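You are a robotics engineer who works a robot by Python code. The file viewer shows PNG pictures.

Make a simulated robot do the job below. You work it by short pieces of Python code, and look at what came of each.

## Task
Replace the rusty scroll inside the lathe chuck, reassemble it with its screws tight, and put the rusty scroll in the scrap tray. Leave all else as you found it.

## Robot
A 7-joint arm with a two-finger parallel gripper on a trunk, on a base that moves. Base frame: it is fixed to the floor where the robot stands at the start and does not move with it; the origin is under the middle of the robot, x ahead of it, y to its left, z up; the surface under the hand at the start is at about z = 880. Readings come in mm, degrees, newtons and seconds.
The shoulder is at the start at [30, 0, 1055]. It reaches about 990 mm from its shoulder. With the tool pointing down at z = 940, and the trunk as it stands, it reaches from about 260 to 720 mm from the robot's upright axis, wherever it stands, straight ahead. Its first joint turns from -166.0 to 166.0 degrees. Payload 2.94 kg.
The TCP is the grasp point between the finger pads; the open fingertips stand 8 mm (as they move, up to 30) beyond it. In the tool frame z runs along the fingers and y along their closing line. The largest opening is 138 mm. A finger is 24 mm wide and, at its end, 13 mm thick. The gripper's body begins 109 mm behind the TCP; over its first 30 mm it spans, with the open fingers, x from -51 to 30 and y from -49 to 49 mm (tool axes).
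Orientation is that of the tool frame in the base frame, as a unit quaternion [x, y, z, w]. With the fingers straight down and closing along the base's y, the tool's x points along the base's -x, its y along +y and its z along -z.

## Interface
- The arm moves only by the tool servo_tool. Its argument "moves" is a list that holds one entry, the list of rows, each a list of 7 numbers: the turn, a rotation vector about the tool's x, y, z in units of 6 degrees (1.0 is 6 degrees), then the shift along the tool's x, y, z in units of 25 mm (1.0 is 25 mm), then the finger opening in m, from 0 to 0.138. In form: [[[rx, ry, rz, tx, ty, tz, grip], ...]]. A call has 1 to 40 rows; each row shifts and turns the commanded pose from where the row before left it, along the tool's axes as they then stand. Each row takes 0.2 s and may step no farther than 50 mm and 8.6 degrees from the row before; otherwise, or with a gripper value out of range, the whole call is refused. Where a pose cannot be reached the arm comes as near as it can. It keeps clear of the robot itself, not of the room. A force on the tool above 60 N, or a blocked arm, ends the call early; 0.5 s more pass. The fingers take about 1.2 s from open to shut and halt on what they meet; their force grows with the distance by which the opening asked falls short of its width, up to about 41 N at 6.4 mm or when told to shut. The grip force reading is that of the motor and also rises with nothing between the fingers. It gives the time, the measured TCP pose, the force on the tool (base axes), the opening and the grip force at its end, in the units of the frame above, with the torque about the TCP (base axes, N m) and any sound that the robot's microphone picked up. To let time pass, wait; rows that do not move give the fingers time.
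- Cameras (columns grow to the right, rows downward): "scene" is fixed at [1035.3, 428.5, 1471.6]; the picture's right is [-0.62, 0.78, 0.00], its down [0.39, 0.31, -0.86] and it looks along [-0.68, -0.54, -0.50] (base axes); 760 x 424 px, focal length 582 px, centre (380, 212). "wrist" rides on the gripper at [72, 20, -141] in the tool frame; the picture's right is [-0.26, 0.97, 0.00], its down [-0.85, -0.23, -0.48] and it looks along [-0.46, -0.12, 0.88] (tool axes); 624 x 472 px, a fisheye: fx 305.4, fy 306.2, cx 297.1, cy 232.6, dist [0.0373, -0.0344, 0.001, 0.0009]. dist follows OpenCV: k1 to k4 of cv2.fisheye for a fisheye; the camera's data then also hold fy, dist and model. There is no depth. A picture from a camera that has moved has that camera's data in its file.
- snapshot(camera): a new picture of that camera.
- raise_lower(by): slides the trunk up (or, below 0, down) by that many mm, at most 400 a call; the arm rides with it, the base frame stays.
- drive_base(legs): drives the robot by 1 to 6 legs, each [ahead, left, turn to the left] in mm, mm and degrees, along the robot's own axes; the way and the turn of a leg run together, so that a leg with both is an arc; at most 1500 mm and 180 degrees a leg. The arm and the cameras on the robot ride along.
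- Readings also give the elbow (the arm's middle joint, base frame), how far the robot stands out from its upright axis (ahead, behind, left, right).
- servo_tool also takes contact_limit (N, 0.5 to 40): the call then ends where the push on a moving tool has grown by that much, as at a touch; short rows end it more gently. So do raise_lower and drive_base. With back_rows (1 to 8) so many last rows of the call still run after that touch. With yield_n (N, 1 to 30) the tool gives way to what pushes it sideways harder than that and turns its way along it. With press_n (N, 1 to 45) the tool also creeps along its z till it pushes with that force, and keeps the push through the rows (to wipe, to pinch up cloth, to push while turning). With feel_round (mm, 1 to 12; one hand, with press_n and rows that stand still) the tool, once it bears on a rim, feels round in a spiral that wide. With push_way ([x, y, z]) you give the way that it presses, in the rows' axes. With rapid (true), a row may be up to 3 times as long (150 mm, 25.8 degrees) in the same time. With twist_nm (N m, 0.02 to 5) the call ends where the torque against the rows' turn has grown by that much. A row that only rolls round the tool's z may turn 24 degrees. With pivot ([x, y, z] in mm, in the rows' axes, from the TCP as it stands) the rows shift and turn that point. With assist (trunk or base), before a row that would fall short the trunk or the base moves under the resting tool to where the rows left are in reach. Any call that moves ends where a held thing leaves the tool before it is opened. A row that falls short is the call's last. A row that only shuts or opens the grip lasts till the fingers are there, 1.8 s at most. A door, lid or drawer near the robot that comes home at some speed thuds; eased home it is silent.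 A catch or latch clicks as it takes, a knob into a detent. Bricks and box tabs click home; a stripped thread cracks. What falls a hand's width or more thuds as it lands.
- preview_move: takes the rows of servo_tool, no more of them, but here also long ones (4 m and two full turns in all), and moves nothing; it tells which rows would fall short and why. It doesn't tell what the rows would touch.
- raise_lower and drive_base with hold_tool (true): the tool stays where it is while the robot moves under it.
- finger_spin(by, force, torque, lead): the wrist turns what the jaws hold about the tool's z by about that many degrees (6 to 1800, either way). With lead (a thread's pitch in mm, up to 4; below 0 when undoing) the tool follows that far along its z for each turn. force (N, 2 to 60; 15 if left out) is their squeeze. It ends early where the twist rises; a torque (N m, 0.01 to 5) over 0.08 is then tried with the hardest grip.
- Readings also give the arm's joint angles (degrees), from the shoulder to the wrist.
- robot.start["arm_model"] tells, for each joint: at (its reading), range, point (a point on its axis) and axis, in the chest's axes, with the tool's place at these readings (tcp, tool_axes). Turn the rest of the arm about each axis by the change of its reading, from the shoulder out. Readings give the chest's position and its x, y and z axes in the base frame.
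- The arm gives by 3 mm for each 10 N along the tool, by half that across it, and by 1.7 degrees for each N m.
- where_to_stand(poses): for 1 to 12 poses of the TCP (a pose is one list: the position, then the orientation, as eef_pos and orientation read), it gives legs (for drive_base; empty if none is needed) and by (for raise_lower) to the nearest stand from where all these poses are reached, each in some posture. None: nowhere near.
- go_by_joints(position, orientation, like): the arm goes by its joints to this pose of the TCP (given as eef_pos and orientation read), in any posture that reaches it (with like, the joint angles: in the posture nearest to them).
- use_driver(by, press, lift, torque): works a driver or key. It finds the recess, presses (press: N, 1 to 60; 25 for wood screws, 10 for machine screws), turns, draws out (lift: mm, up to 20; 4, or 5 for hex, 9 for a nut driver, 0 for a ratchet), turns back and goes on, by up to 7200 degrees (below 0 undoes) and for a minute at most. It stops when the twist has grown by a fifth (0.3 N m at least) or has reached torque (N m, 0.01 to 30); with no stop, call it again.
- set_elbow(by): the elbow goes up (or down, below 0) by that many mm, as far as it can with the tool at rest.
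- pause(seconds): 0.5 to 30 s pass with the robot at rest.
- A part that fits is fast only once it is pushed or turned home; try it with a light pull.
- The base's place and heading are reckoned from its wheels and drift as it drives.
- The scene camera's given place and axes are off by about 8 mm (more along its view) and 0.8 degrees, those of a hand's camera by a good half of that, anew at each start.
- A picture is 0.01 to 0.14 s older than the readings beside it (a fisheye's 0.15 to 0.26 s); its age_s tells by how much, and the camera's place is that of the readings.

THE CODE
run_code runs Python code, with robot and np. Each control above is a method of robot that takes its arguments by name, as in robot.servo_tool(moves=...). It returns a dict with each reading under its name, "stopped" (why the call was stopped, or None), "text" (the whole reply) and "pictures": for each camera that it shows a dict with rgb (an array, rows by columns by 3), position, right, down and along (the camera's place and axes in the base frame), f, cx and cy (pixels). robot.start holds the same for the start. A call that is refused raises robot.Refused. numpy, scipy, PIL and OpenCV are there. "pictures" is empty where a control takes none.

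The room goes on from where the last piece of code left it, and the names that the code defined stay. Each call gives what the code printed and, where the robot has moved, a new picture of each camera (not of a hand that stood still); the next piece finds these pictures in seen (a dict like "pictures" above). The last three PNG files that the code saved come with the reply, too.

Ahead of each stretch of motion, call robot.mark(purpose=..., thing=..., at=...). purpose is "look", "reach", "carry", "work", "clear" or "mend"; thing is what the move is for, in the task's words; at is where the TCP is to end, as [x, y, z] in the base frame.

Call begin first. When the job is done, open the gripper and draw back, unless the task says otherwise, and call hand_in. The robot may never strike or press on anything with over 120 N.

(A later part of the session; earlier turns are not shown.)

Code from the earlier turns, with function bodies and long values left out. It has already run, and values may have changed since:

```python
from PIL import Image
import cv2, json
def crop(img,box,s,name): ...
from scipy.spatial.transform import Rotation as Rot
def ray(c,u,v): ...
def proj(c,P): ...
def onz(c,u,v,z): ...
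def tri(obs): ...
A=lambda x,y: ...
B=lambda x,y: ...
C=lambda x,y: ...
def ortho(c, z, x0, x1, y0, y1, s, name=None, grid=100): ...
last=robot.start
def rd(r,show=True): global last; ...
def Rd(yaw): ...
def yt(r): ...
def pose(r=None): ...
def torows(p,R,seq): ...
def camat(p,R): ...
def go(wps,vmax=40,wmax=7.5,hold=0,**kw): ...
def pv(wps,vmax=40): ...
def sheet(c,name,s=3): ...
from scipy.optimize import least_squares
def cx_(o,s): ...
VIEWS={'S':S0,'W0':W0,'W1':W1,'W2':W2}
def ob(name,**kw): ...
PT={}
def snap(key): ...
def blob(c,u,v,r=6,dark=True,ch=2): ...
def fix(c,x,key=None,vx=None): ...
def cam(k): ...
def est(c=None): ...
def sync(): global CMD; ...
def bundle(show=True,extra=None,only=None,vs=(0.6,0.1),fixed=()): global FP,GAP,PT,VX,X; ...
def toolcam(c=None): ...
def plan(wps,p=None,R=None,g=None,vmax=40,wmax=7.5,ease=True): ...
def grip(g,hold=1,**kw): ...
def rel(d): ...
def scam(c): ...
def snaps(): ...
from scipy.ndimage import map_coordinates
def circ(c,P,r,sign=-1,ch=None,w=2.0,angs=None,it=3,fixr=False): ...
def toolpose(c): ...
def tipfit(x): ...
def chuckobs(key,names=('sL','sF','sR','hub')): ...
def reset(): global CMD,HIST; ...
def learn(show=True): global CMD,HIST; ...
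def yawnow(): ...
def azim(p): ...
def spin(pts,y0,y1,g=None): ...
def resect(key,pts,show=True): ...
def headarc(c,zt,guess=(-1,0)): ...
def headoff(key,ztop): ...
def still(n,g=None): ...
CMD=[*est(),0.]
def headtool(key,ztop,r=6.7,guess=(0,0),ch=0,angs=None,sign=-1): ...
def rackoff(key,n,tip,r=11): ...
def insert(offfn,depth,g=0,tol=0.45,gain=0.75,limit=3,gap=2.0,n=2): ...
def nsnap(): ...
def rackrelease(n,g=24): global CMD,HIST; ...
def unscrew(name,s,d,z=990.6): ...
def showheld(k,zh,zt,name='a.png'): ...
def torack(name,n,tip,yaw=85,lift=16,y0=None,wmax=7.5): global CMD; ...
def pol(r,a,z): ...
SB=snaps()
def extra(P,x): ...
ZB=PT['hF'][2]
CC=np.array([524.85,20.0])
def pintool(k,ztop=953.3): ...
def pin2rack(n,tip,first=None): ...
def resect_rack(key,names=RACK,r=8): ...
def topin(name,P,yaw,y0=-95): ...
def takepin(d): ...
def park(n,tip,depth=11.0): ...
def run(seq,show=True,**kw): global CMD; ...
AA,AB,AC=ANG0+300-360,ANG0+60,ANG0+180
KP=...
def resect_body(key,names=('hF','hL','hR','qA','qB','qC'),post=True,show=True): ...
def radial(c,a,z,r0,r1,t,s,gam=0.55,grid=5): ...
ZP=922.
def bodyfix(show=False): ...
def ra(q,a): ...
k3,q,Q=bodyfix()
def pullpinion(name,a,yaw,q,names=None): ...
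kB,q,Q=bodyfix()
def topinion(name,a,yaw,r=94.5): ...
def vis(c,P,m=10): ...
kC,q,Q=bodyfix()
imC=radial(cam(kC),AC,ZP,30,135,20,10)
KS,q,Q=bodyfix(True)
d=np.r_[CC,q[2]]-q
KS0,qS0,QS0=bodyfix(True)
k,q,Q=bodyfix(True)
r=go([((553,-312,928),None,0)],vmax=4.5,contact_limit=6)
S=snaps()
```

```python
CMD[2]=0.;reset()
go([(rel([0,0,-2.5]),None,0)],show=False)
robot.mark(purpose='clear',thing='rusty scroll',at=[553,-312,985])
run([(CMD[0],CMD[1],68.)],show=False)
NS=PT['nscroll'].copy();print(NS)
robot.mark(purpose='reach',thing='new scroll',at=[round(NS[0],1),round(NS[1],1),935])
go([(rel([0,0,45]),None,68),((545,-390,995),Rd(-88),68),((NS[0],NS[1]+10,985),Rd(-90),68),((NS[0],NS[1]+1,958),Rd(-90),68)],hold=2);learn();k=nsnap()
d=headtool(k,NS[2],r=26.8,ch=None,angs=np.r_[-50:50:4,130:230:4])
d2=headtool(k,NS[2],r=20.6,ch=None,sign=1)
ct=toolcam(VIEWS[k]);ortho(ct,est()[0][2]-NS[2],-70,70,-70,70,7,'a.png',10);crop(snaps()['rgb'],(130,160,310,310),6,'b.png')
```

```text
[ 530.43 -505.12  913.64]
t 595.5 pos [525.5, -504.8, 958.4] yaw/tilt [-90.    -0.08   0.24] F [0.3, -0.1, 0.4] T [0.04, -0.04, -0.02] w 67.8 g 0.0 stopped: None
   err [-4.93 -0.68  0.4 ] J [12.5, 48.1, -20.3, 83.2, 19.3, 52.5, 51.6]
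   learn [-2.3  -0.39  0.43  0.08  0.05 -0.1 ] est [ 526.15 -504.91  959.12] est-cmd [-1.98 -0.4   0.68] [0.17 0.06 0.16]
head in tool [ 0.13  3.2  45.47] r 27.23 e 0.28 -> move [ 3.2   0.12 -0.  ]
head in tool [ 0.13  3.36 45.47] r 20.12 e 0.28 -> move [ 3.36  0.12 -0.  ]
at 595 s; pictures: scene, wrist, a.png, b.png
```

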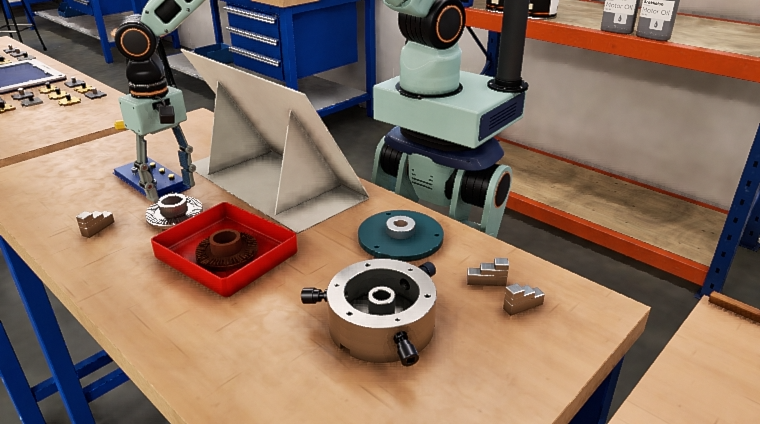

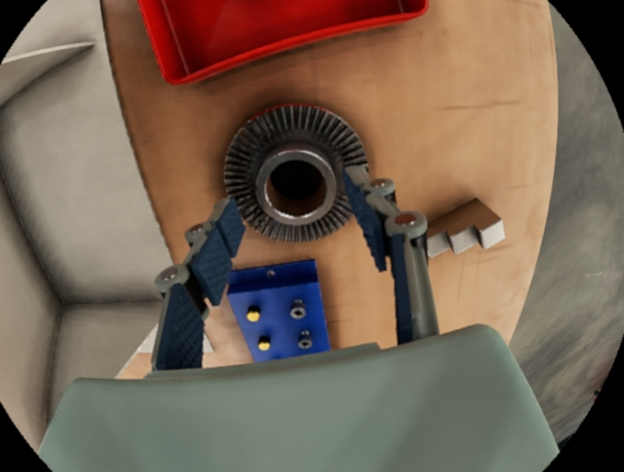

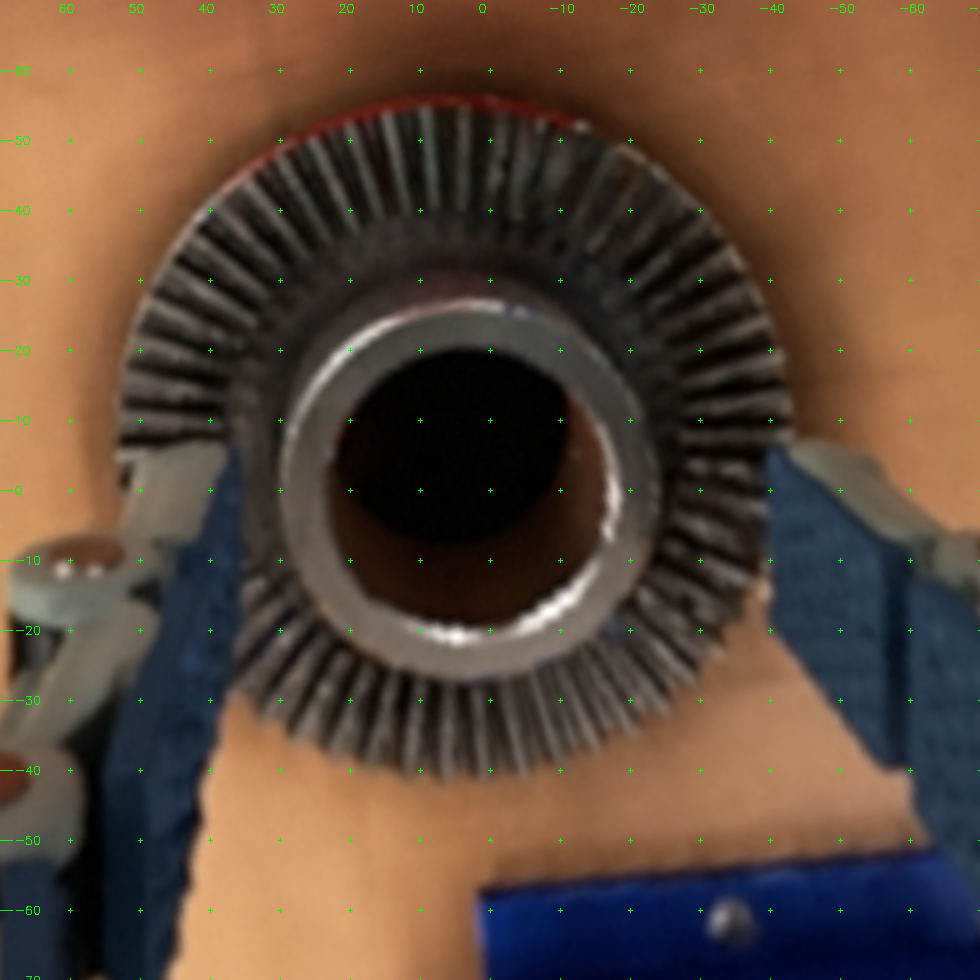

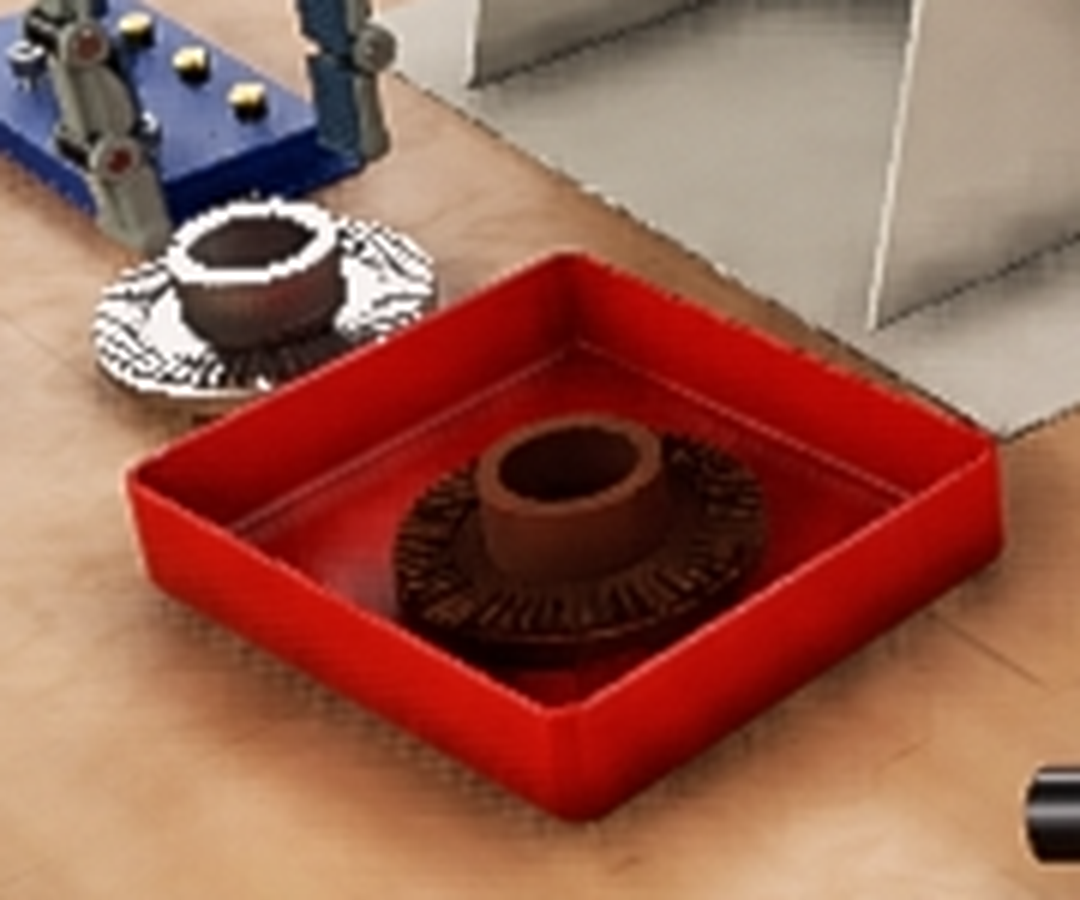

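```python
go([(np.r_[CMD[0][:2]+0.85*d[:2],934],None,68)],vmax=10,hold=2);k=nsnap();d=headtool(k,NS[2],r=20.3,ch=None,sign=1)
if np.hypot(*d[:2])>1.3: go([(rel(0.7*d),None,68)])
grip(0,hold=0);KN0=nsnap();zg=est()[0][2];print(zg)
robot.mark(purpose='carry',thing='new scroll into the chuck',at=[524.9,20,953])
go([(rel([0,0,30]),None,0),((532,-440,1010),Rd(-88),0),((535,-150,1030),Rd(-60),0),((CC[0],CC[1]-12,1025),Rd(-45),0),((CC[0],CC[1]-0.5,1006),Rd(-45),0)],vmax=35,hold=2);learn()
k,q,Q=bodyfix(True);print(q-np.r_[CC,0])
def scrolltool(k,zh=20.4):
    ct=toolcam(VIEWS[k])
    a=circ(ct,[0,0,zh],26.9,angs=np.r_[-50:50:4,130:230:4]);b=circ(ct,[0,0,zh],20.3,sign=1);print('hub',a,'bore',b);return b[0]
print('old',circ(toolcam(VIEWS[KS0]),[0,0,20.4],26.9,ch=0,angs=np.r_[-50:50:4,130:230:4]))
scrolltool(KN0);scrolltool(k)
Image.fromarray(np.hstack([ortho(toolcam(VIEWS[k]),20.4,-40,40,-40,40,8,None,5),ortho(toolcam(VIEWS[k]),44,-70,70,-70,70,640/140,None,10)[:640]])).save('a.png');crop(snaps()['rgb'],(290,220,460,380),6,'b.png')
```

```text
t 596.7 pos [531.3, -506.5, 935.5] yaw/tilt [-90.16  -0.08   0.24] F [0.2, 0.0, 0.0] T [-0.02, 0.02, 0.0] w 67.8 g 0.0 stopped: None
   err [ 0.45 -2.09  1.5 ] J [12.9, 51.0, -19.6, 82.1, 20.0, 50.7, 51.5]
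head in tool [ 1.19 -1.18 22.09] r 20.2 e 0.25 -> move [-1.18  1.19  0.  ]
t 597.2 pos [531.1, -505.9, 935.2] yaw/tilt [-90.16  -0.08   0.24] F [0.6, 0.5, -0.5] T [0.0, 0.01, 0.0] w 67.8 g 0.1 stopped: None
   err [ 1.07 -2.33  1.2 ] J [12.8, 50.8, -19.6, 82.4, 20.0, 50.5, 51.5]
t 598.7 pos [530.8, -506.1, 935.3] yaw/tilt [-89.84  -0.32   0.49] F [-1.5, 1.3, -0.3] T [-0.05, -0.26, 0.05] w 53.7 g 40.4 stopped: None
   err [ 0.77 -2.53  1.3 ] J [12.9, 50.9, -19.6, 82.3, 20.0, 50.7, 51.4]
935.499577647395
t 603.6 pos [527.3, 16.1, 1007.2] yaw/tilt [-45.03   0.19   0.17] F [-0.6, -0.3, -8.9] T [0.0, 0.02, 0.01] w 53.7 g 40.5 stopped: None
   err [ 2.45 -3.4   1.2 ] J [-33.1, 44.2, -8.4, 78.8, 7.0, 57.4, 68.6]
   learn [ 1.23 -0.92  0.76  0.09 -0.02 -0.1 ] est [ 527.09   16.88 1007.01] est-cmd [ 1.01 -1.71  0.25] [ 0.05 -0.09  0.06]
V73 VX [ 1.27 -0.13 -0.19 -0.04 -0.08 -0.02] ['hL', 'hR', 'qB', 'qC'] res [ 0.1 -0.1  0.2  0.2 -0.3  0.1 -0.  -0.2]
[   3.25   -2.67 1006.7 ]
old (array([-0.5 ,  0.06, 20.4 ]), np.float64(27.049933088303348), 0.18395652822066713)
hub (array([ 0.5 ,  0.45, 20.4 ]), np.float64(26.949126126880422), 0.25254700244135225) bore (array([ 0.45,  0.59, 20.4 ]), np.float64(19.9667147292811), 0.28678484759978634)
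hub (array([ 0.52,  0.3 , 20.4 ]), np.float64(26.938277248906104), 0.1949340267023218) bore (array([ 0.37,  0.57, 20.4 ]), np.float64(19.973601081526816), 0.3008094244084524)
at 604 s; pictures: scene, wrist, a.png, b.png
```

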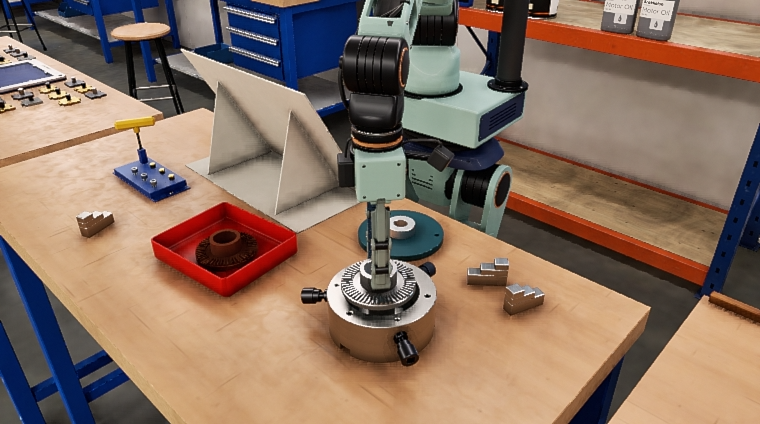

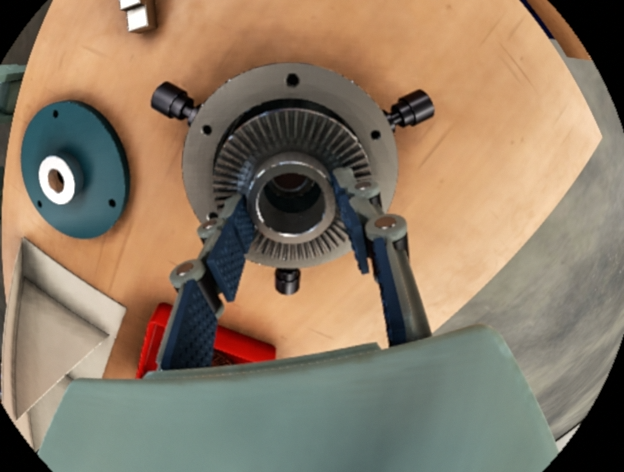

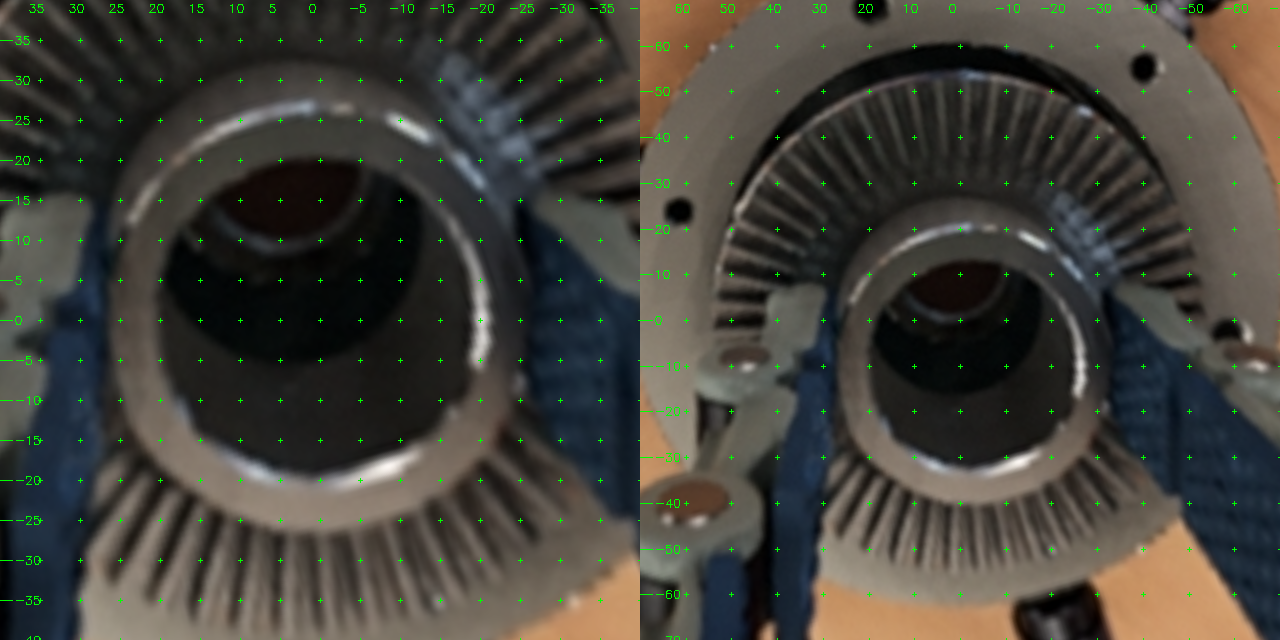

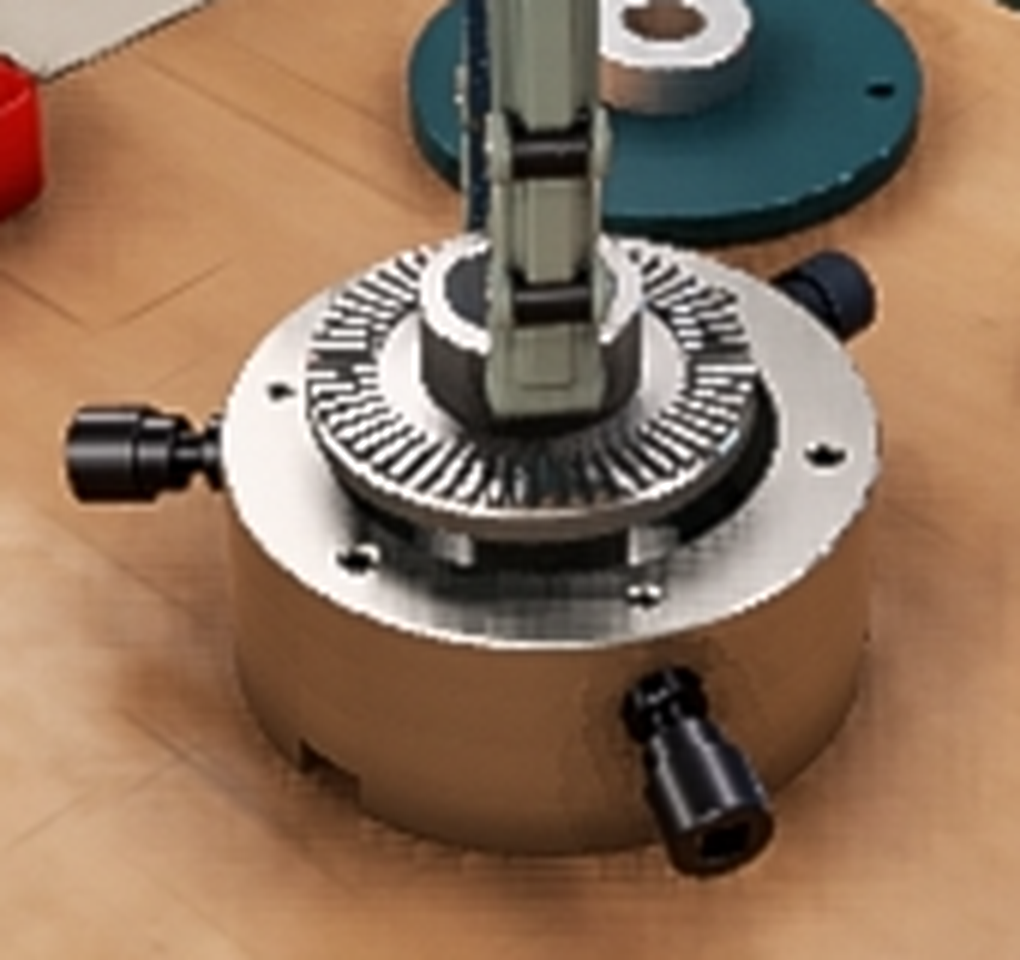

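```python
def teeth(k,z=43,cen=(0,0),rs=(44,47,50)):
    ct=toolcam(VIEWS[k]);im=ct['rgb'].astype(float).mean(2);a=np.r_[-60:60:0.25,135:235:0.25];out=[]
    for r in rs:
        P=np.stack([cen[0]+r*np.cos(np.radians(a)),cen[1]+r*np.sin(np.radians(a)),0*a+z],1);uv=proj(ct,P);out.append(map_coordinates(im,[uv[:,1],uv[:,0]],order=3))
    v=np.mean(out,0);return a,v
for kk,cen in (('V68',(-0.5,0)),(k,(0.2,0.3))):
    a,v=teeth(kk,cen=cen)
    for sel in (a<100,a>100):
        vv=v[sel]-v[sel].mean();F={n:(vv*np.exp(-1j*n*np.radians(a[sel]))).sum() for n in range(30,80)}
        n=max(F,key=lambda n:abs(F[n]));print(kk,n,[(m,round(abs(F[m])),round(float((-np.degrees(np.angle(F[m]))/m)%(360/m)),2)) for m in (48,51,54,n)])
def unwrap(k,cen):
    ct=toolcam(VIEWS[k]);A_,R_=np.meshgrid(np.radians(np.arange(-60,60,0.1)),np.arange(56,34,-0.1));P=np.stack([cen[0]+R_*np.cos(A_),cen[1]+R_*np.sin(A_),0*A_+43],-1).reshape(-1,3)
    uv=proj(ct,P).astype(np.float32);return cv2.remap((255*(ct['rgb']/255.)**0.6).astype(np.uint8),uv[:,0].reshape(A_.shape),uv[:,1].reshape(A_.shape),cv2.INTER_CUBIC)
Image.fromarray(np.vstack([unwrap('V68',(-0.5,0)),unwrap(k,(0.2,0.3))])).save('a.png')
```

```text
V68 53 [(48, 135, 5.37), (51, 1219, 6.72), (54, 3181, 0.28), (53, 3423, 0.21)]
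V68 55 [(48, 1139, 2.53), (51, 886, 6.91), (54, 1719, 0.86), (55, 2112, 4.2)]
V73 53 [(48, 780, 0.98), (51, 1654, 5.09), (54, 3081, 4.75), (53, 3992, 4.86)]
V73 56 [(48, 693, 3.26), (51, 2362, 4.95), (54, 2684, 5.97), (56, 4614, 5.52)]
at 604 s; pictures: a.png
```

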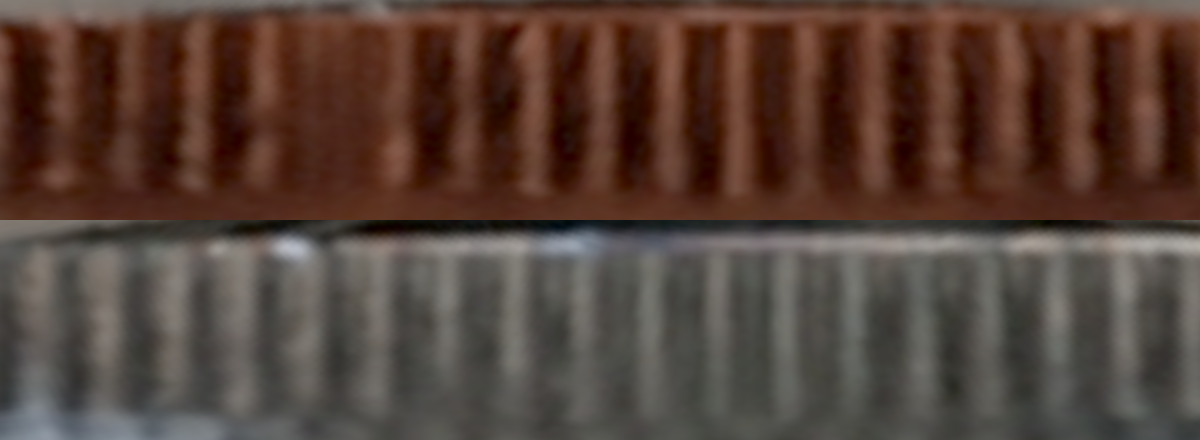

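```python
SC=np.array([0.1,0.3,55.])
def scoff():
    k,q,Q=bodyfix(True);d=np.r_[CC,ZB]-(q+Q.apply(SC));print('centre - scroll',d);return d
d=scoff()
go([(rel([0.8*d[0],0.8*d[1],-4]),Rd(-47.3),0)],vmax=5,hold=2,show=False);d=scoff()
if np.hypot(*d[:2])>0.6:
    go([(rel([0.8*d[0],0.8*d[1],-1.5]),None,0)],hold=2,show=False);d=scoff()
r=go([(rel([0.5*d[0],0.5*d[1],d[2]-1]),None,0),(np.r_[CMD[0][:2]+0.5*d[:2],948],None,0)],vmax=3.5,contact_limit=7)
d=scoff();crop(snaps()['rgb'],(290,220,460,380),6,'b.png')
```

```text
V74 VX [ 1.23 -0.2  -0.35 -0.02 -0.08 -0.1 ] ['hL', 'qB', 'qC'] res [ 0.1 -0.1 -0.1  0.1  0.  -0. ]
centre - scroll [-3.37  2.35 -7.94]
V75 VX [ 0.44  0.36  0.3   0.03 -0.08 -0.1 ] ['hL', 'qA', 'qB', 'qC'] res [-0.  -0.3 -0.1  0.  -0.   0.2  0.1  0. ]
centre - scroll [ 0.64 -0.17 -3.99]
V76 VX [ 0.56  0.31  0.07  0.04 -0.02  0.03] ['hL', 'qA', 'qB', 'qC'] res [ 0.1 -0.3  0.  -0.1 -0.1  0.1 -0.   0.2]
centre - scroll [-0.23 -0.58 -2.03]
t 609.4 pos [523.3, 18.2, 955.3] yaw/tilt [-46.88  -0.15  -0.06] F [1.9, 1.3, -6.7] T [0.04, -0.14, 0.0] w 53.7 g 40.5 stopped: stopped in row 17: the force on the tool changed by as much as was asked; the commanded pose now lies on the row's line, as far along as the tool got
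V77 VX [ 0.37  0.08 -0.05  0.12  0.01  0.03] ['hL', 'qA', 'qB', 'qC'] res [-0.  -0.3  0.1 -0.2 -0.   0.5 -0.   0.1]
centre - scroll [ 0.63  0.06 42.89]
at 609 s; pictures: scene, wrist, b.png
```

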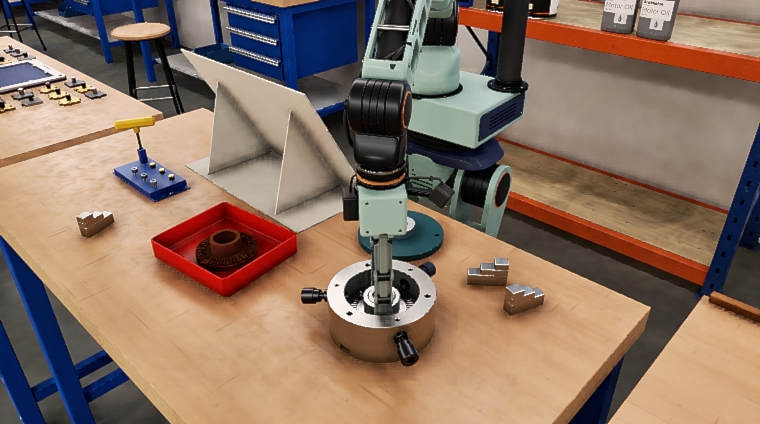

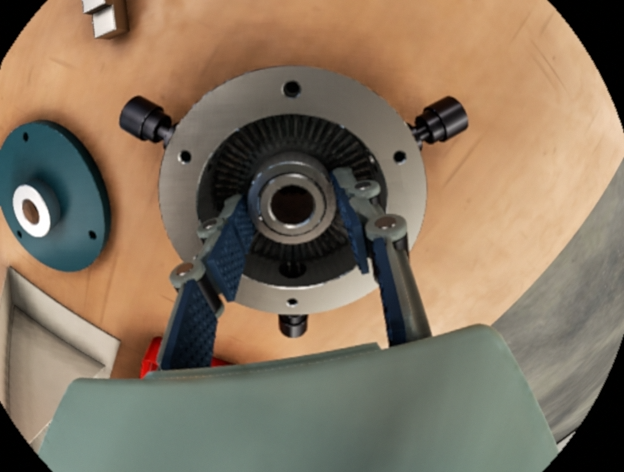

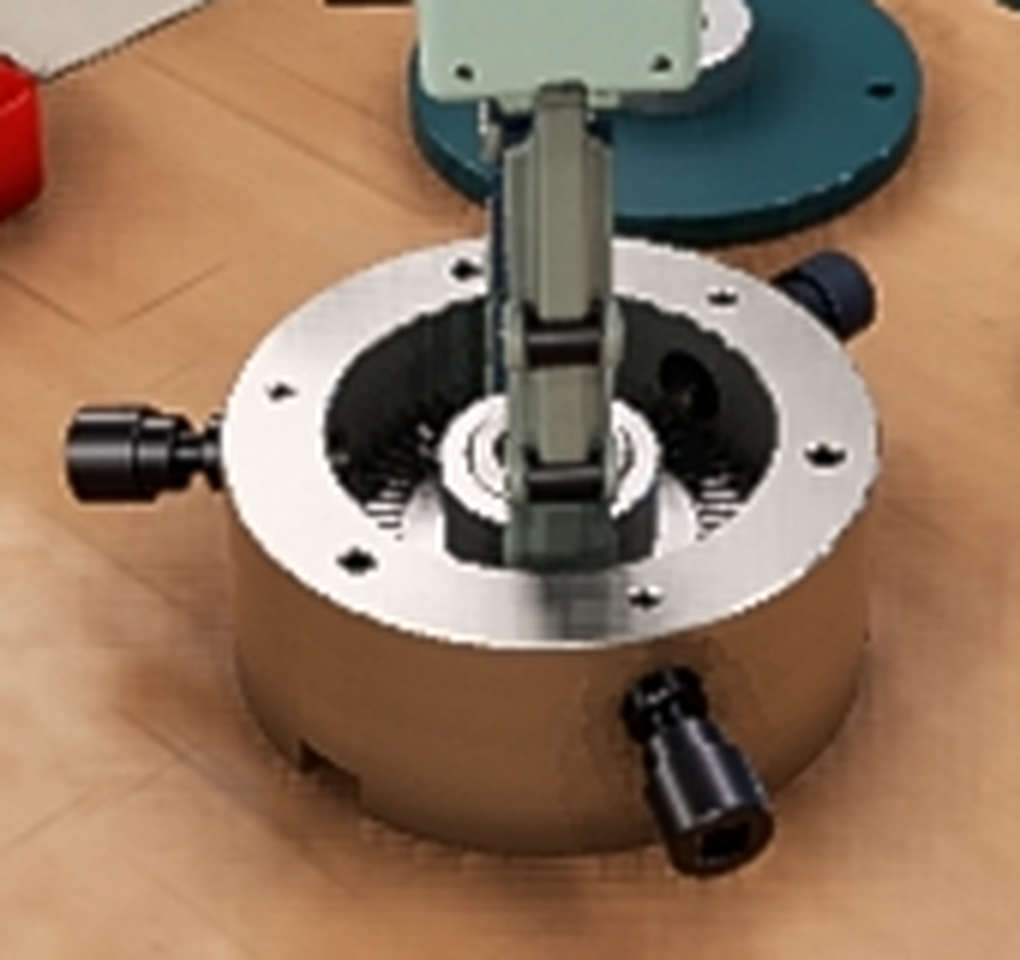

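```python
CMD[2]=0.;reset()
robot.mark(purpose='work',thing='new scroll',at=[524.9,20,954])
go([(rel([0,0,-4.5]),None,0)],vmax=2.5,hold=1)
robot.mark(purpose='clear',thing='new scroll',at=[524.9,20,995])
run([(CMD[0],CMD[1],64.)],show=False)
go([(rel([0,0,33]),None,64)],vmax=20,hold=2);learn();k,q,Q=bodyfix(True);print(q)
c=cam(k);c0=cam(KS)
print('old hub',circ(c0,np.r_[CC,933],26.9,ch=0,angs=np.r_[70:170:4,270:350:4]),'post',circ(c0,np.r_[CC,934.5],19.9,ch=2))
print('new hub',circ(c,np.r_[CC,933],26.9,angs=np.r_[70:170:4,270:350:4]))
g=lambda c:dict(c,rgb=(255*(c['rgb']/255.)**0.6).astype(np.uint8))
Image.fromarray(np.hstack([ortho(g(c0),933,480,570,-25,65,8,None,5),ortho(g(c),933,480,570,-25,65,8,None,5)])).save('a.png')
KN1=k
```

```text
t 610.2 pos [523.3, 18.2, 955.3] yaw/tilt [-46.92  -0.21   0.09] F [0.1, 0.9, 1.7] T [0.29, -0.38, 0.0] w 53.7 g 40.5 stopped: None
   err [-0.26 -0.61  4.24] J [-33.4, 48.6, -8.2, 80.1, 7.9, 51.9, 70.1]
t 613.7 pos [525.7, 18.9, 984.9] yaw/tilt [-47.03  -0.21   0.09] F [-0.1, -0.1, 0.5] T [-0.02, 0.01, 0.0] w 63.8 g 0.1 stopped: None
   err [2.14 0.09 0.84] J [-33.5, 46.1, -8.6, 79.4, 7.6, 55.1, 70.3]
   learn [ 0.53 -0.31  0.27  0.04  0.03 -0.04] est [524.61  18.21 984.61] est-cmd [ 0.51 -0.29  0.27] [ 0.03  0.02 -0.04]
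V78 VX [ 1.15  1.42  0.59  0.16 -0.06  0.  ] ['hL', 'qA', 'qB', 'qC', 'post'] res [-0.  -0.5 -0.  -0.1 -0.   0.2 -0.1  0.1  0.2  0. ]
[524.89  19.06 984.91]
old hub (array([524.75,  19.64, 933.  ]), np.float64(27.122287159591693), 0.1969956385471933) post (array([524.65,  20.  , 934.5 ]), np.float64(19.84997185195519), 0.16905186455396407)
new hub (array([524.52,  19.5 , 933.  ]), np.float64(27.26151489828408), 0.28566380646280737)
at 614 s; pictures: scene, wrist, a.png
```

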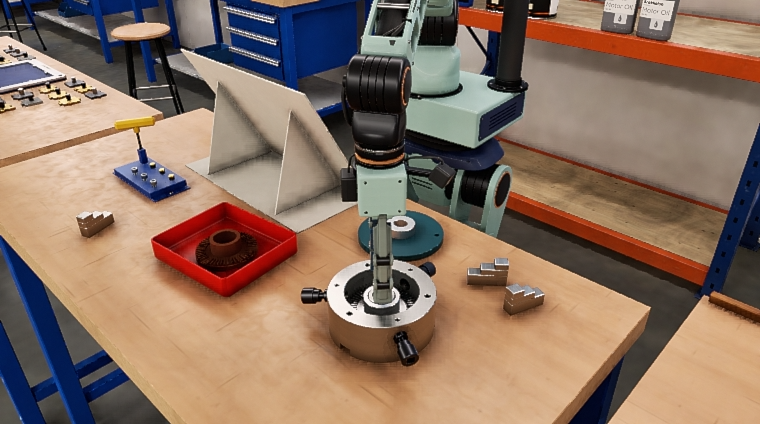

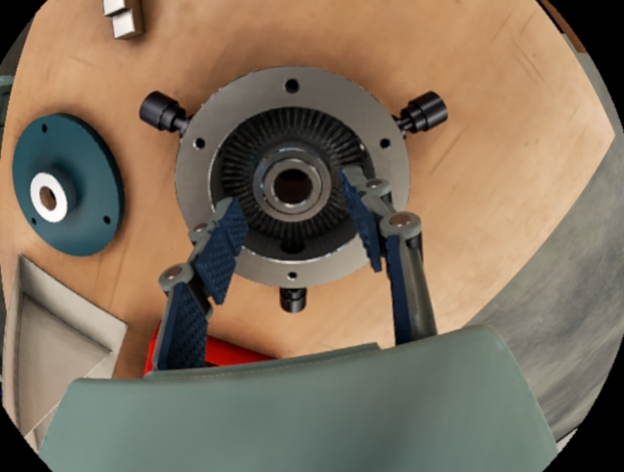

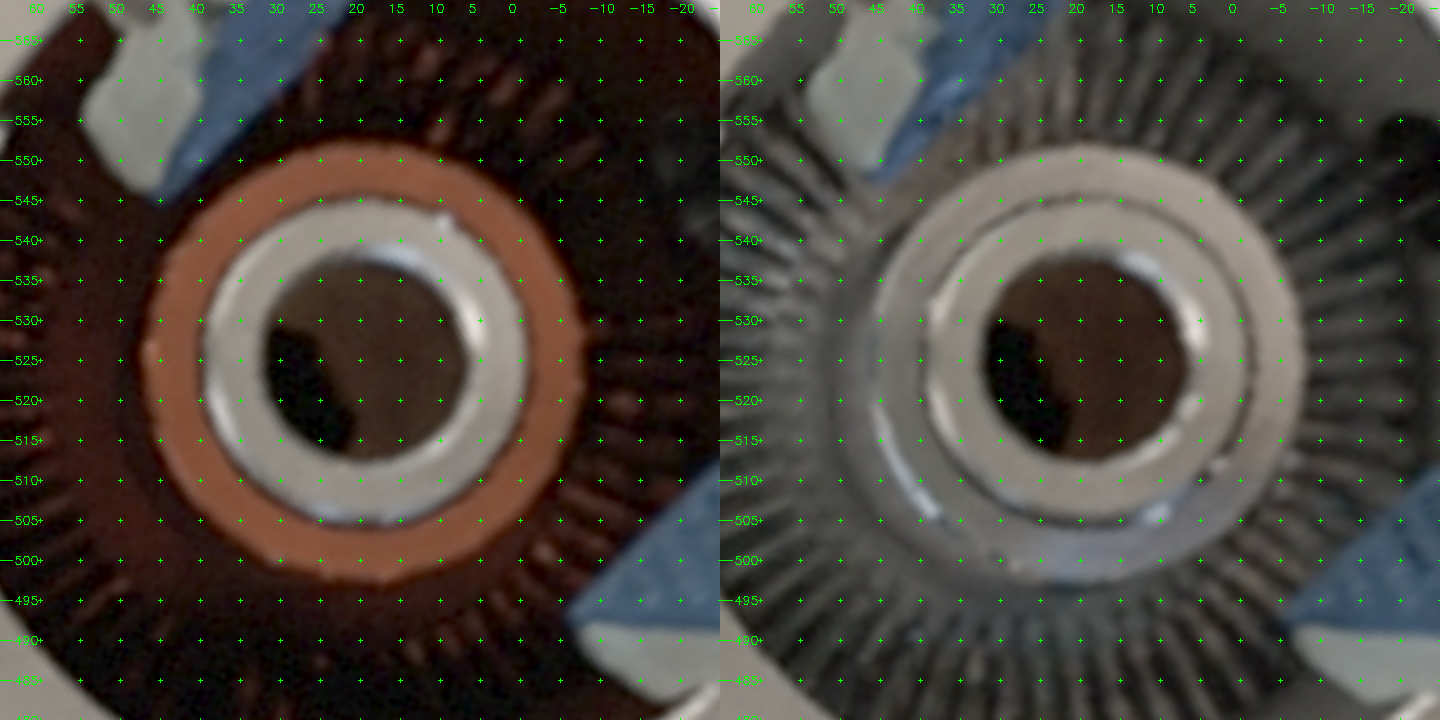

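```python
def pin_model(a,s_end,th,dt=0,dz=0):
    "points on the pinion's surface: level pinion with its end at 80+s_end, drooped by th about the mouth's lower edge"
    u=pol(1,a,0)-np.r_[CC,0];v=np.array([-u[1],u[0],0]);z=np.array([0,0,1.]);t=np.radians(th)
    ax=u*np.cos(t)-z*np.sin(t);up=u*np.sin(t)+z*np.cos(t);o=pol(80,a,ZP-9+dz)+9*up
    ax=ax+v*dt/38;segs=[(0,0.8,11.2),(0.8,19.2,12),(19.2,28,9),(28,36,5),(36,s_end,9)]
    ph=np.radians(np.arange(0,360,10));out=[]
    for s0,s1,r in segs:
        if s1<=s0: continue
        out.append(np.concatenate([o+(s_end-s)*ax+r*(np.cos(ph)[:,None]*v+np.sin(ph)[:,None]*up) for s in (s0,s1)]))
    return out
def sil(c,model,box,sc=6):
    m=np.zeros(((box[3]-box[1])*sc,(box[2]-box[0])*sc),np.uint8)
    for P in model:
        uv=(proj(c,P)+.5-np.array(box[:2]))*sc-.5;h=cv2.convexHull((uv*16).astype(np.int32));cv2.fillConvexPoly(m,h,255,cv2.LINE_AA,4)
    return m
def fitpin(a,cams,x0=(38.5,10,0)):
    data=[]
    for c in cams:
        M=pin_model(a,x0[0],x0[1]);uv=proj(c,np.concatenate(M[:2]));box=[int(uv[:,0].min())-6,int(uv[:,1].min())-6,int(uv[:,0].max())+7,int(uv[:,1].max())+7]
        im=c['rgb'][box[1]:box[3],box[0]:box[2]].astype(float);dark=np.clip((75-(im[:,:,0]-im[:,:,2]))/75,0,1) if False else None
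        g=im[:,:,0]-0.9*im[:,:,2];bg=np.percentile(g,80);dark=np.clip(1-g/bg,0,1)
        near=cv2.dilate(cv2.resize(sil(c,M[:2],box),(box[2]-box[0],box[3]-box[1]),interpolation=cv2.INTER_AREA),np.ones((7,7),np.uint8))>0
        data.append((c,box,dark,near))
    def res(x):
        M=pin_model(a,*x);r=[]
        for c,box,dark,near in data:
            m=cv2.GaussianBlur(cv2.resize(sil(c,M,box),dark.shape[::-1],interpolation=cv2.INTER_AREA)/255.,(0,0),0.6);r.append((m-dark)[near])
        return np.concatenate(r)
    s=least_squares(res,np.array(x0,float),diff_step=None,x_scale=1,jac=lambda x:np.stack([(res(x+e*.3)-res(x-e*.3))/.6 for e in np.eye(3)],1),loss='soft_l1',f_scale=0.2)
    ims=[]
    for c,box,dark,near in data:
        im=np.array(Image.fromarray(c['rgb']).crop(box).resize(((box[2]-box[0])*8,(box[3]-box[1])*8),Image.LANCZOS));m=sil(c,pin_model(a,*s.x),box,8)
        cv2.drawContours(im,cv2.findContours((m>127).astype(np.uint8),cv2.RETR_EXTERNAL,cv2.CHAIN_APPROX_NONE)[0],-1,(0,255,0),1);ims.append(im)
    return s.x,ims
S=scam(snaps());rows=[];DROOP={}
for n,a,cams in (('A',AA,[S,cam(k3),cam('V55')]),('B',AB,[S,cam(kB),cam(KN1)]),('C',AC,[cam(kC),cam(KN1),cam(KS0)])):
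    x,ims=fitpin(a,cams);print(n,x);DROOP[n]=x
    rows.append(np.hstack([np.pad(i,((0,max(0,480-i.shape[0])),(0,max(0,480-i.shape[1])),(0,0)))[:480,:480] for i in ims]))
Image.fromarray(np.vstack(rows)).save('a.png')
```

```text
A [40.42  9.35 -0.03]
B [39.17  6.18 -0.82]
C [38.71  2.25  0.01]
at 614 s; pictures: a.png
```

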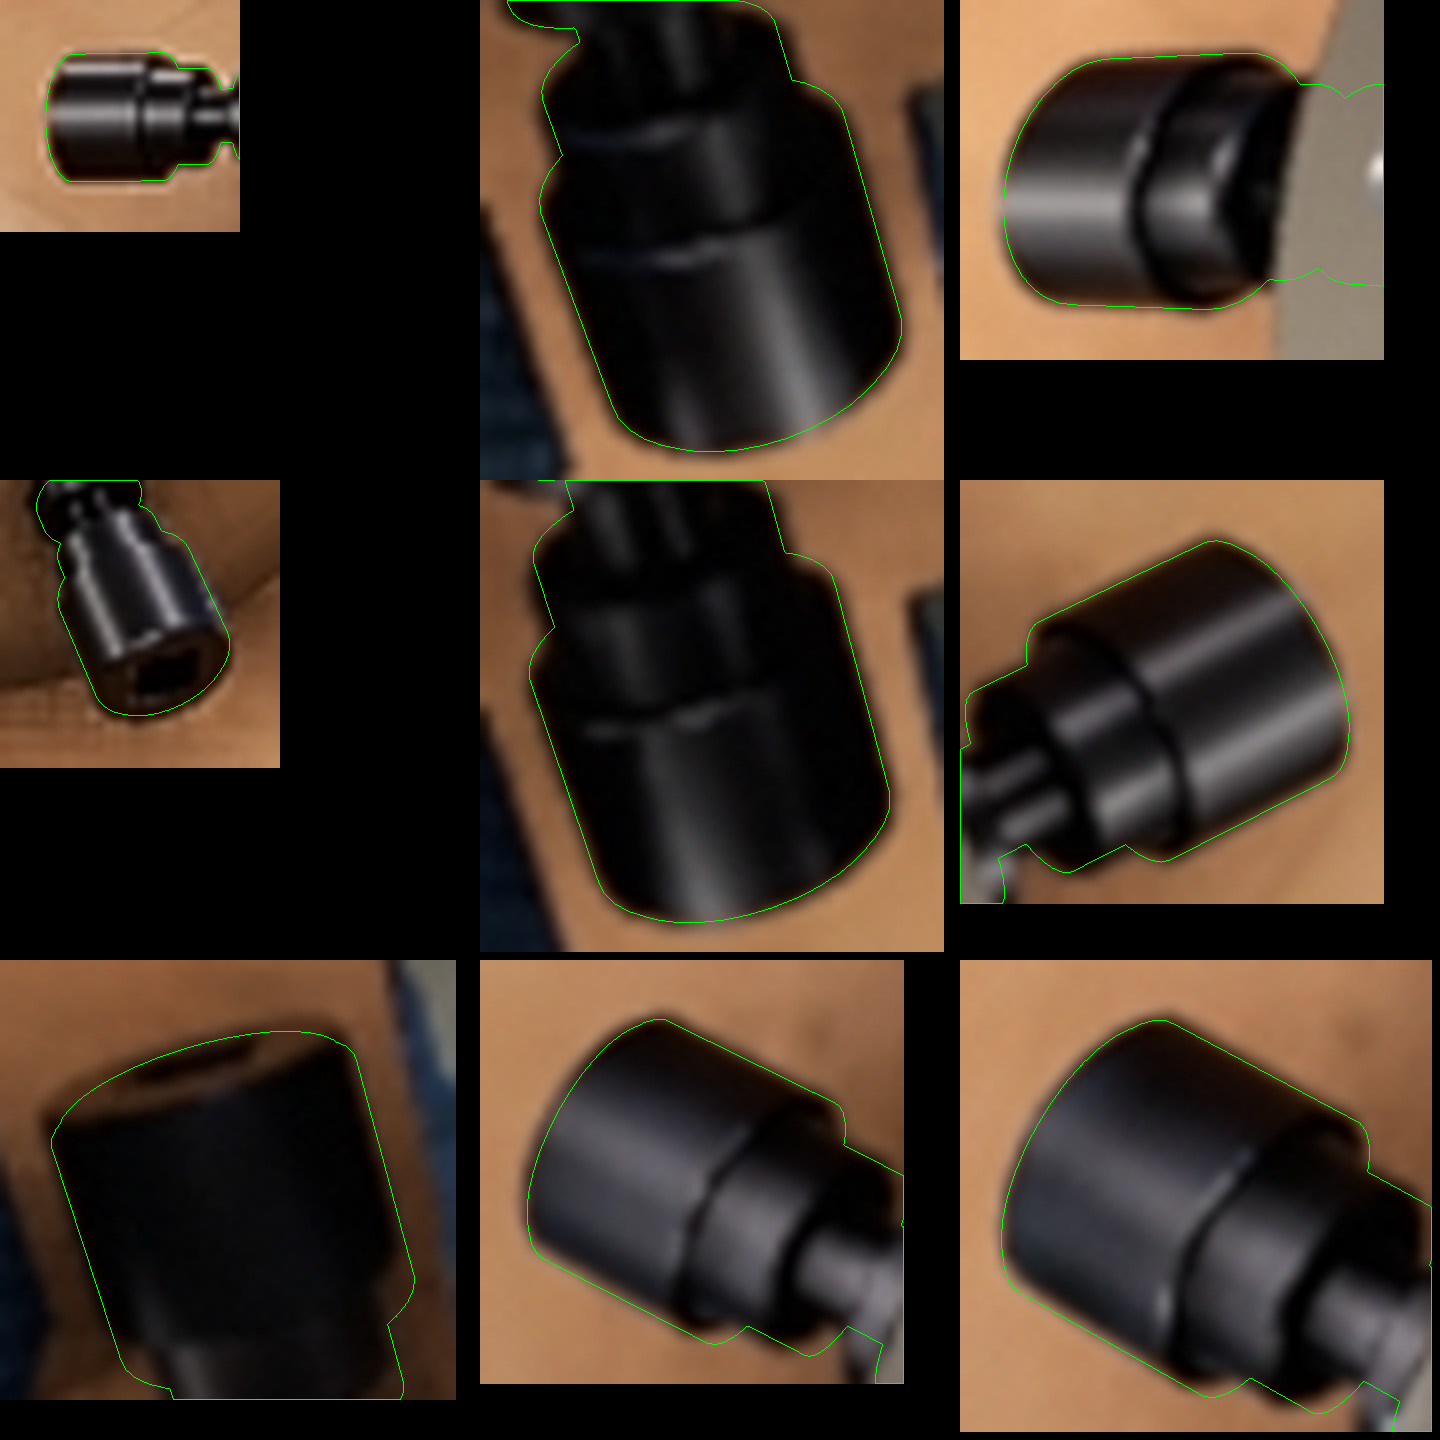

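```python
def fitpin2(a,cams,x0=(39,9,0,0),fixdz=None,angsel=None):
    x=np.array(x0,float)
    for it in range(4):
        obs=[]
        for c in cams:
            P=np.concatenate(pin_model(a,*x)[:2]);uv=proj(c,P);h=cv2.convexHull(uv.astype(np.float32),returnPoints=False)[:,0];cen=uv.mean(0)
            im=c['rgb'][:,:,0].astype(float);allm=pin_model(a,*x);sh=proj(c,np.concatenate(allm[2:])).mean(0);sd=(sh-cen)/np.linalg.norm(sh-cen)
            for i,j in zip(h,np.roll(h,-1)):
                e=uv[j]-uv[i];L=np.linalg.norm(e)
                if L<1e-3: continue
                n=np.array([e[1],-e[0]])/L;n*=np.sign(n@(uv[i]-cen))
                if n@sd>0.35: continue
                for f in np.linspace(0,1,max(1,int(L/1.5))+2)[1:-1]:
                    p=uv[i]+f*e;t=np.linspace(-2.5,2.5,26);v=map_coordinates(im,[p[1]+t*n[1],p[0]+t*n[0]],order=3);g=np.gradient(v);m=g.argmax()
                    if v[-3]-v[2]<18 or m in(0,25): continue
                    w=np.clip(g-0.6*g[m],0,None);obs.append((c,i,j,f,n,p+n*(w@t)/w.sum(),min(1,L/1.5)**.5))
        def res(y):
            P=np.concatenate(pin_model(a,*y[:4])[:2]);U={id(c):proj(c,P) for c in cams}
            r=[w*(n@((1-f)*U[id(c)][i]+f*U[id(c)][j]-p)+y[4]) for c,i,j,f,n,p,w in obs]
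            return np.r_[r,(y[3]-(fixdz or 0))*(50 if fixdz is not None else 0.3),y[4]*0.5]
        s=least_squares(res,np.r_[x,0],loss='soft_l1',f_scale=0.3);x=s.x[:4]
    return s.x,np.std(s.fun),len(obs)
print('A',fitpin2(AA,[S,cam(k3),cam('V55')],(40,9,0,0)))
print('A',fitpin2(AA,[S,cam(k3),cam('V55')],(40,9,0,0),0))
print('B',fitpin2(AB,[S,cam(kB),cam(KN1),cam(KS)],(39,8,0,0),0))
print('C',fitpin2(AC,[S,cam(kC),cam(KN1),cam(KS0)],(39,8,0,0),0))
SL=scam(SB)
print('seated A',fitpin2(AA,[SL,cam(KP)],(19,0,0,0)));print('seated B',fitpin2(AB,[SL,cam('V55'),cam('Wd')],(19,0,0,0)))
```

```text
A (array([40.5 ,  8.69, -0.  ,  0.12,  0.31]), np.float64(0.29376335938846765), 131)
A (array([40.53,  8.49, -0.01,  0.  ,  0.31]), np.float64(0.29523331249400053), 131)
B (array([39.41,  7.51, -0.85,  0.  ,  0.27]), np.float64(0.29939951607026793), 194)
C (array([39.27,  6.9 ,  0.65,  0.  ,  0.19]), np.float64(0.45715528651445925), 195)
seated A (array([19.24,  0.32, -1.15,  0.26,  0.2 ]), np.float64(0.289803418255804), 76)
seated B (array([20.2 , -3.27,  0.23, -0.2 ,  0.2 ]), np.float64(0.5509437351816131), 120)
at 614 s; pictures: none, as the robot has not moved
```

```python
def seatpinion(name,a,yaw,s_end,th=8.5,dt=0.,first=None):
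    u=pol(1,a,0)-np.r_[CC,0];v=np.array([-u[1],u[0],0]);t=np.radians(th);s=s_end-1.5
    G=pol(80+s*np.cos(t)+9*np.sin(t),a,913-s*np.sin(t)+9*np.cos(t)+25)+dt*v
    robot.mark(purpose='reach',thing=name,at=G.round(1).tolist())
    y0=yawnow();up=first or [];p0=up[-1][0] if up else CMD[0];mid=(p0+G)/2;mid[2]=1000
    go(up+[(mid,Rd((y0+yaw)/2),36),((G[0],G[1],988),Rd(yaw),36),((G[0],G[1],966),Rd(yaw),36)],hold=2,show=False);learn(False)
    k,q,Q=bodyfix();d=G-q;print('hover',ra(q,a),'want',ra(G,a))
    go([(np.r_[CMD[0][:2]+0.7*d[:2],G[2]],None,36)],vmax=12,hold=2,show=False);k,q,Q=bodyfix(True);d=G-q;print('at',ra(q,a))
    if abs(d@v)>1.0 or d@u>1.5 or d[2]<-2.5:
        go([(rel(0.7*d),None,36)],hold=1,show=False)
    grip(0,hold=0);k0,q,Q=bodyfix();print('gripped',ra(q,a))
    robot.mark(purpose='work',thing=name,at=pol(93,a,947).round(1).tolist())
    piv=pol(80,a,913)-(q-CMD[0])*0.5;seq=[];p,R=CMD[0],CMD[1]
    for f in (0.2,0.5,0.8,1.0):
        D=Rot.from_rotvec(-t*f*v);seq.append((piv+D.apply(p-piv)-dt*f*v,D*R,0.))
    seq+=plan([(seq[-1][0]-(s_end-19+3.5)*u,None,0)],p=seq[-1][0],R=seq[-1][1],vmax=3,ease=False)
    r=run(seq,contact_limit=10);k,q,Q=bodyfix();print('end',ra(q,a))
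    Image.fromarray(np.vstack([radial(cam(k0),a,ZP,30,135,20,10),radial(cam(k),a,ZP,30,135,20,10)])).save('a.png');return r
r=seatpinion('pinion 3',AC,AC-180,39.3,dt=0.5)
crop(snaps()['rgb'],(330,200,470,330),7,'b.png')
```

```text
hover [118.53  -1.48 965.05] want [118.72   0.5  941.31]
V80 VX [-0.84 -0.21 -0.57 -0.01  0.08 -0.02] ['qC'] res [-0. -0.]
at [118.85   0.37 940.14]
t 617.9 pos [406.5, 24.0, 941.2] yaw/tilt [-2.41  0.46 -0.12] F [-0.6, -1.1, 0.8] T [-0.01, -0.07, -0.03] w 24.2 g 40.5 stopped: None
   err [ 0.84  0.47 -0.11] J [-34.3, 37.5, 1.5, 104.8, -2.0, 37.4, 39.5]
gripped [117.83   0.86 940.04]
t 620.6 pos [431.3, 24.2, 946.1] yaw/tilt [-2.41 -8.56  0.41] F [-6.2, -0.4, 0.1] T [-0.01, 0.17, -0.05] w 24.2 g 40.5 stopped: None
   err [-2.67  1.33 -0.6 ] J [-27.6, 43.8, 4.8, 91.7, 1.9, 51.8, 32.6]
end [ 93.31   0.08 946.92]
at 621 s; pictures: scene, wrist, a.png, b.png
```

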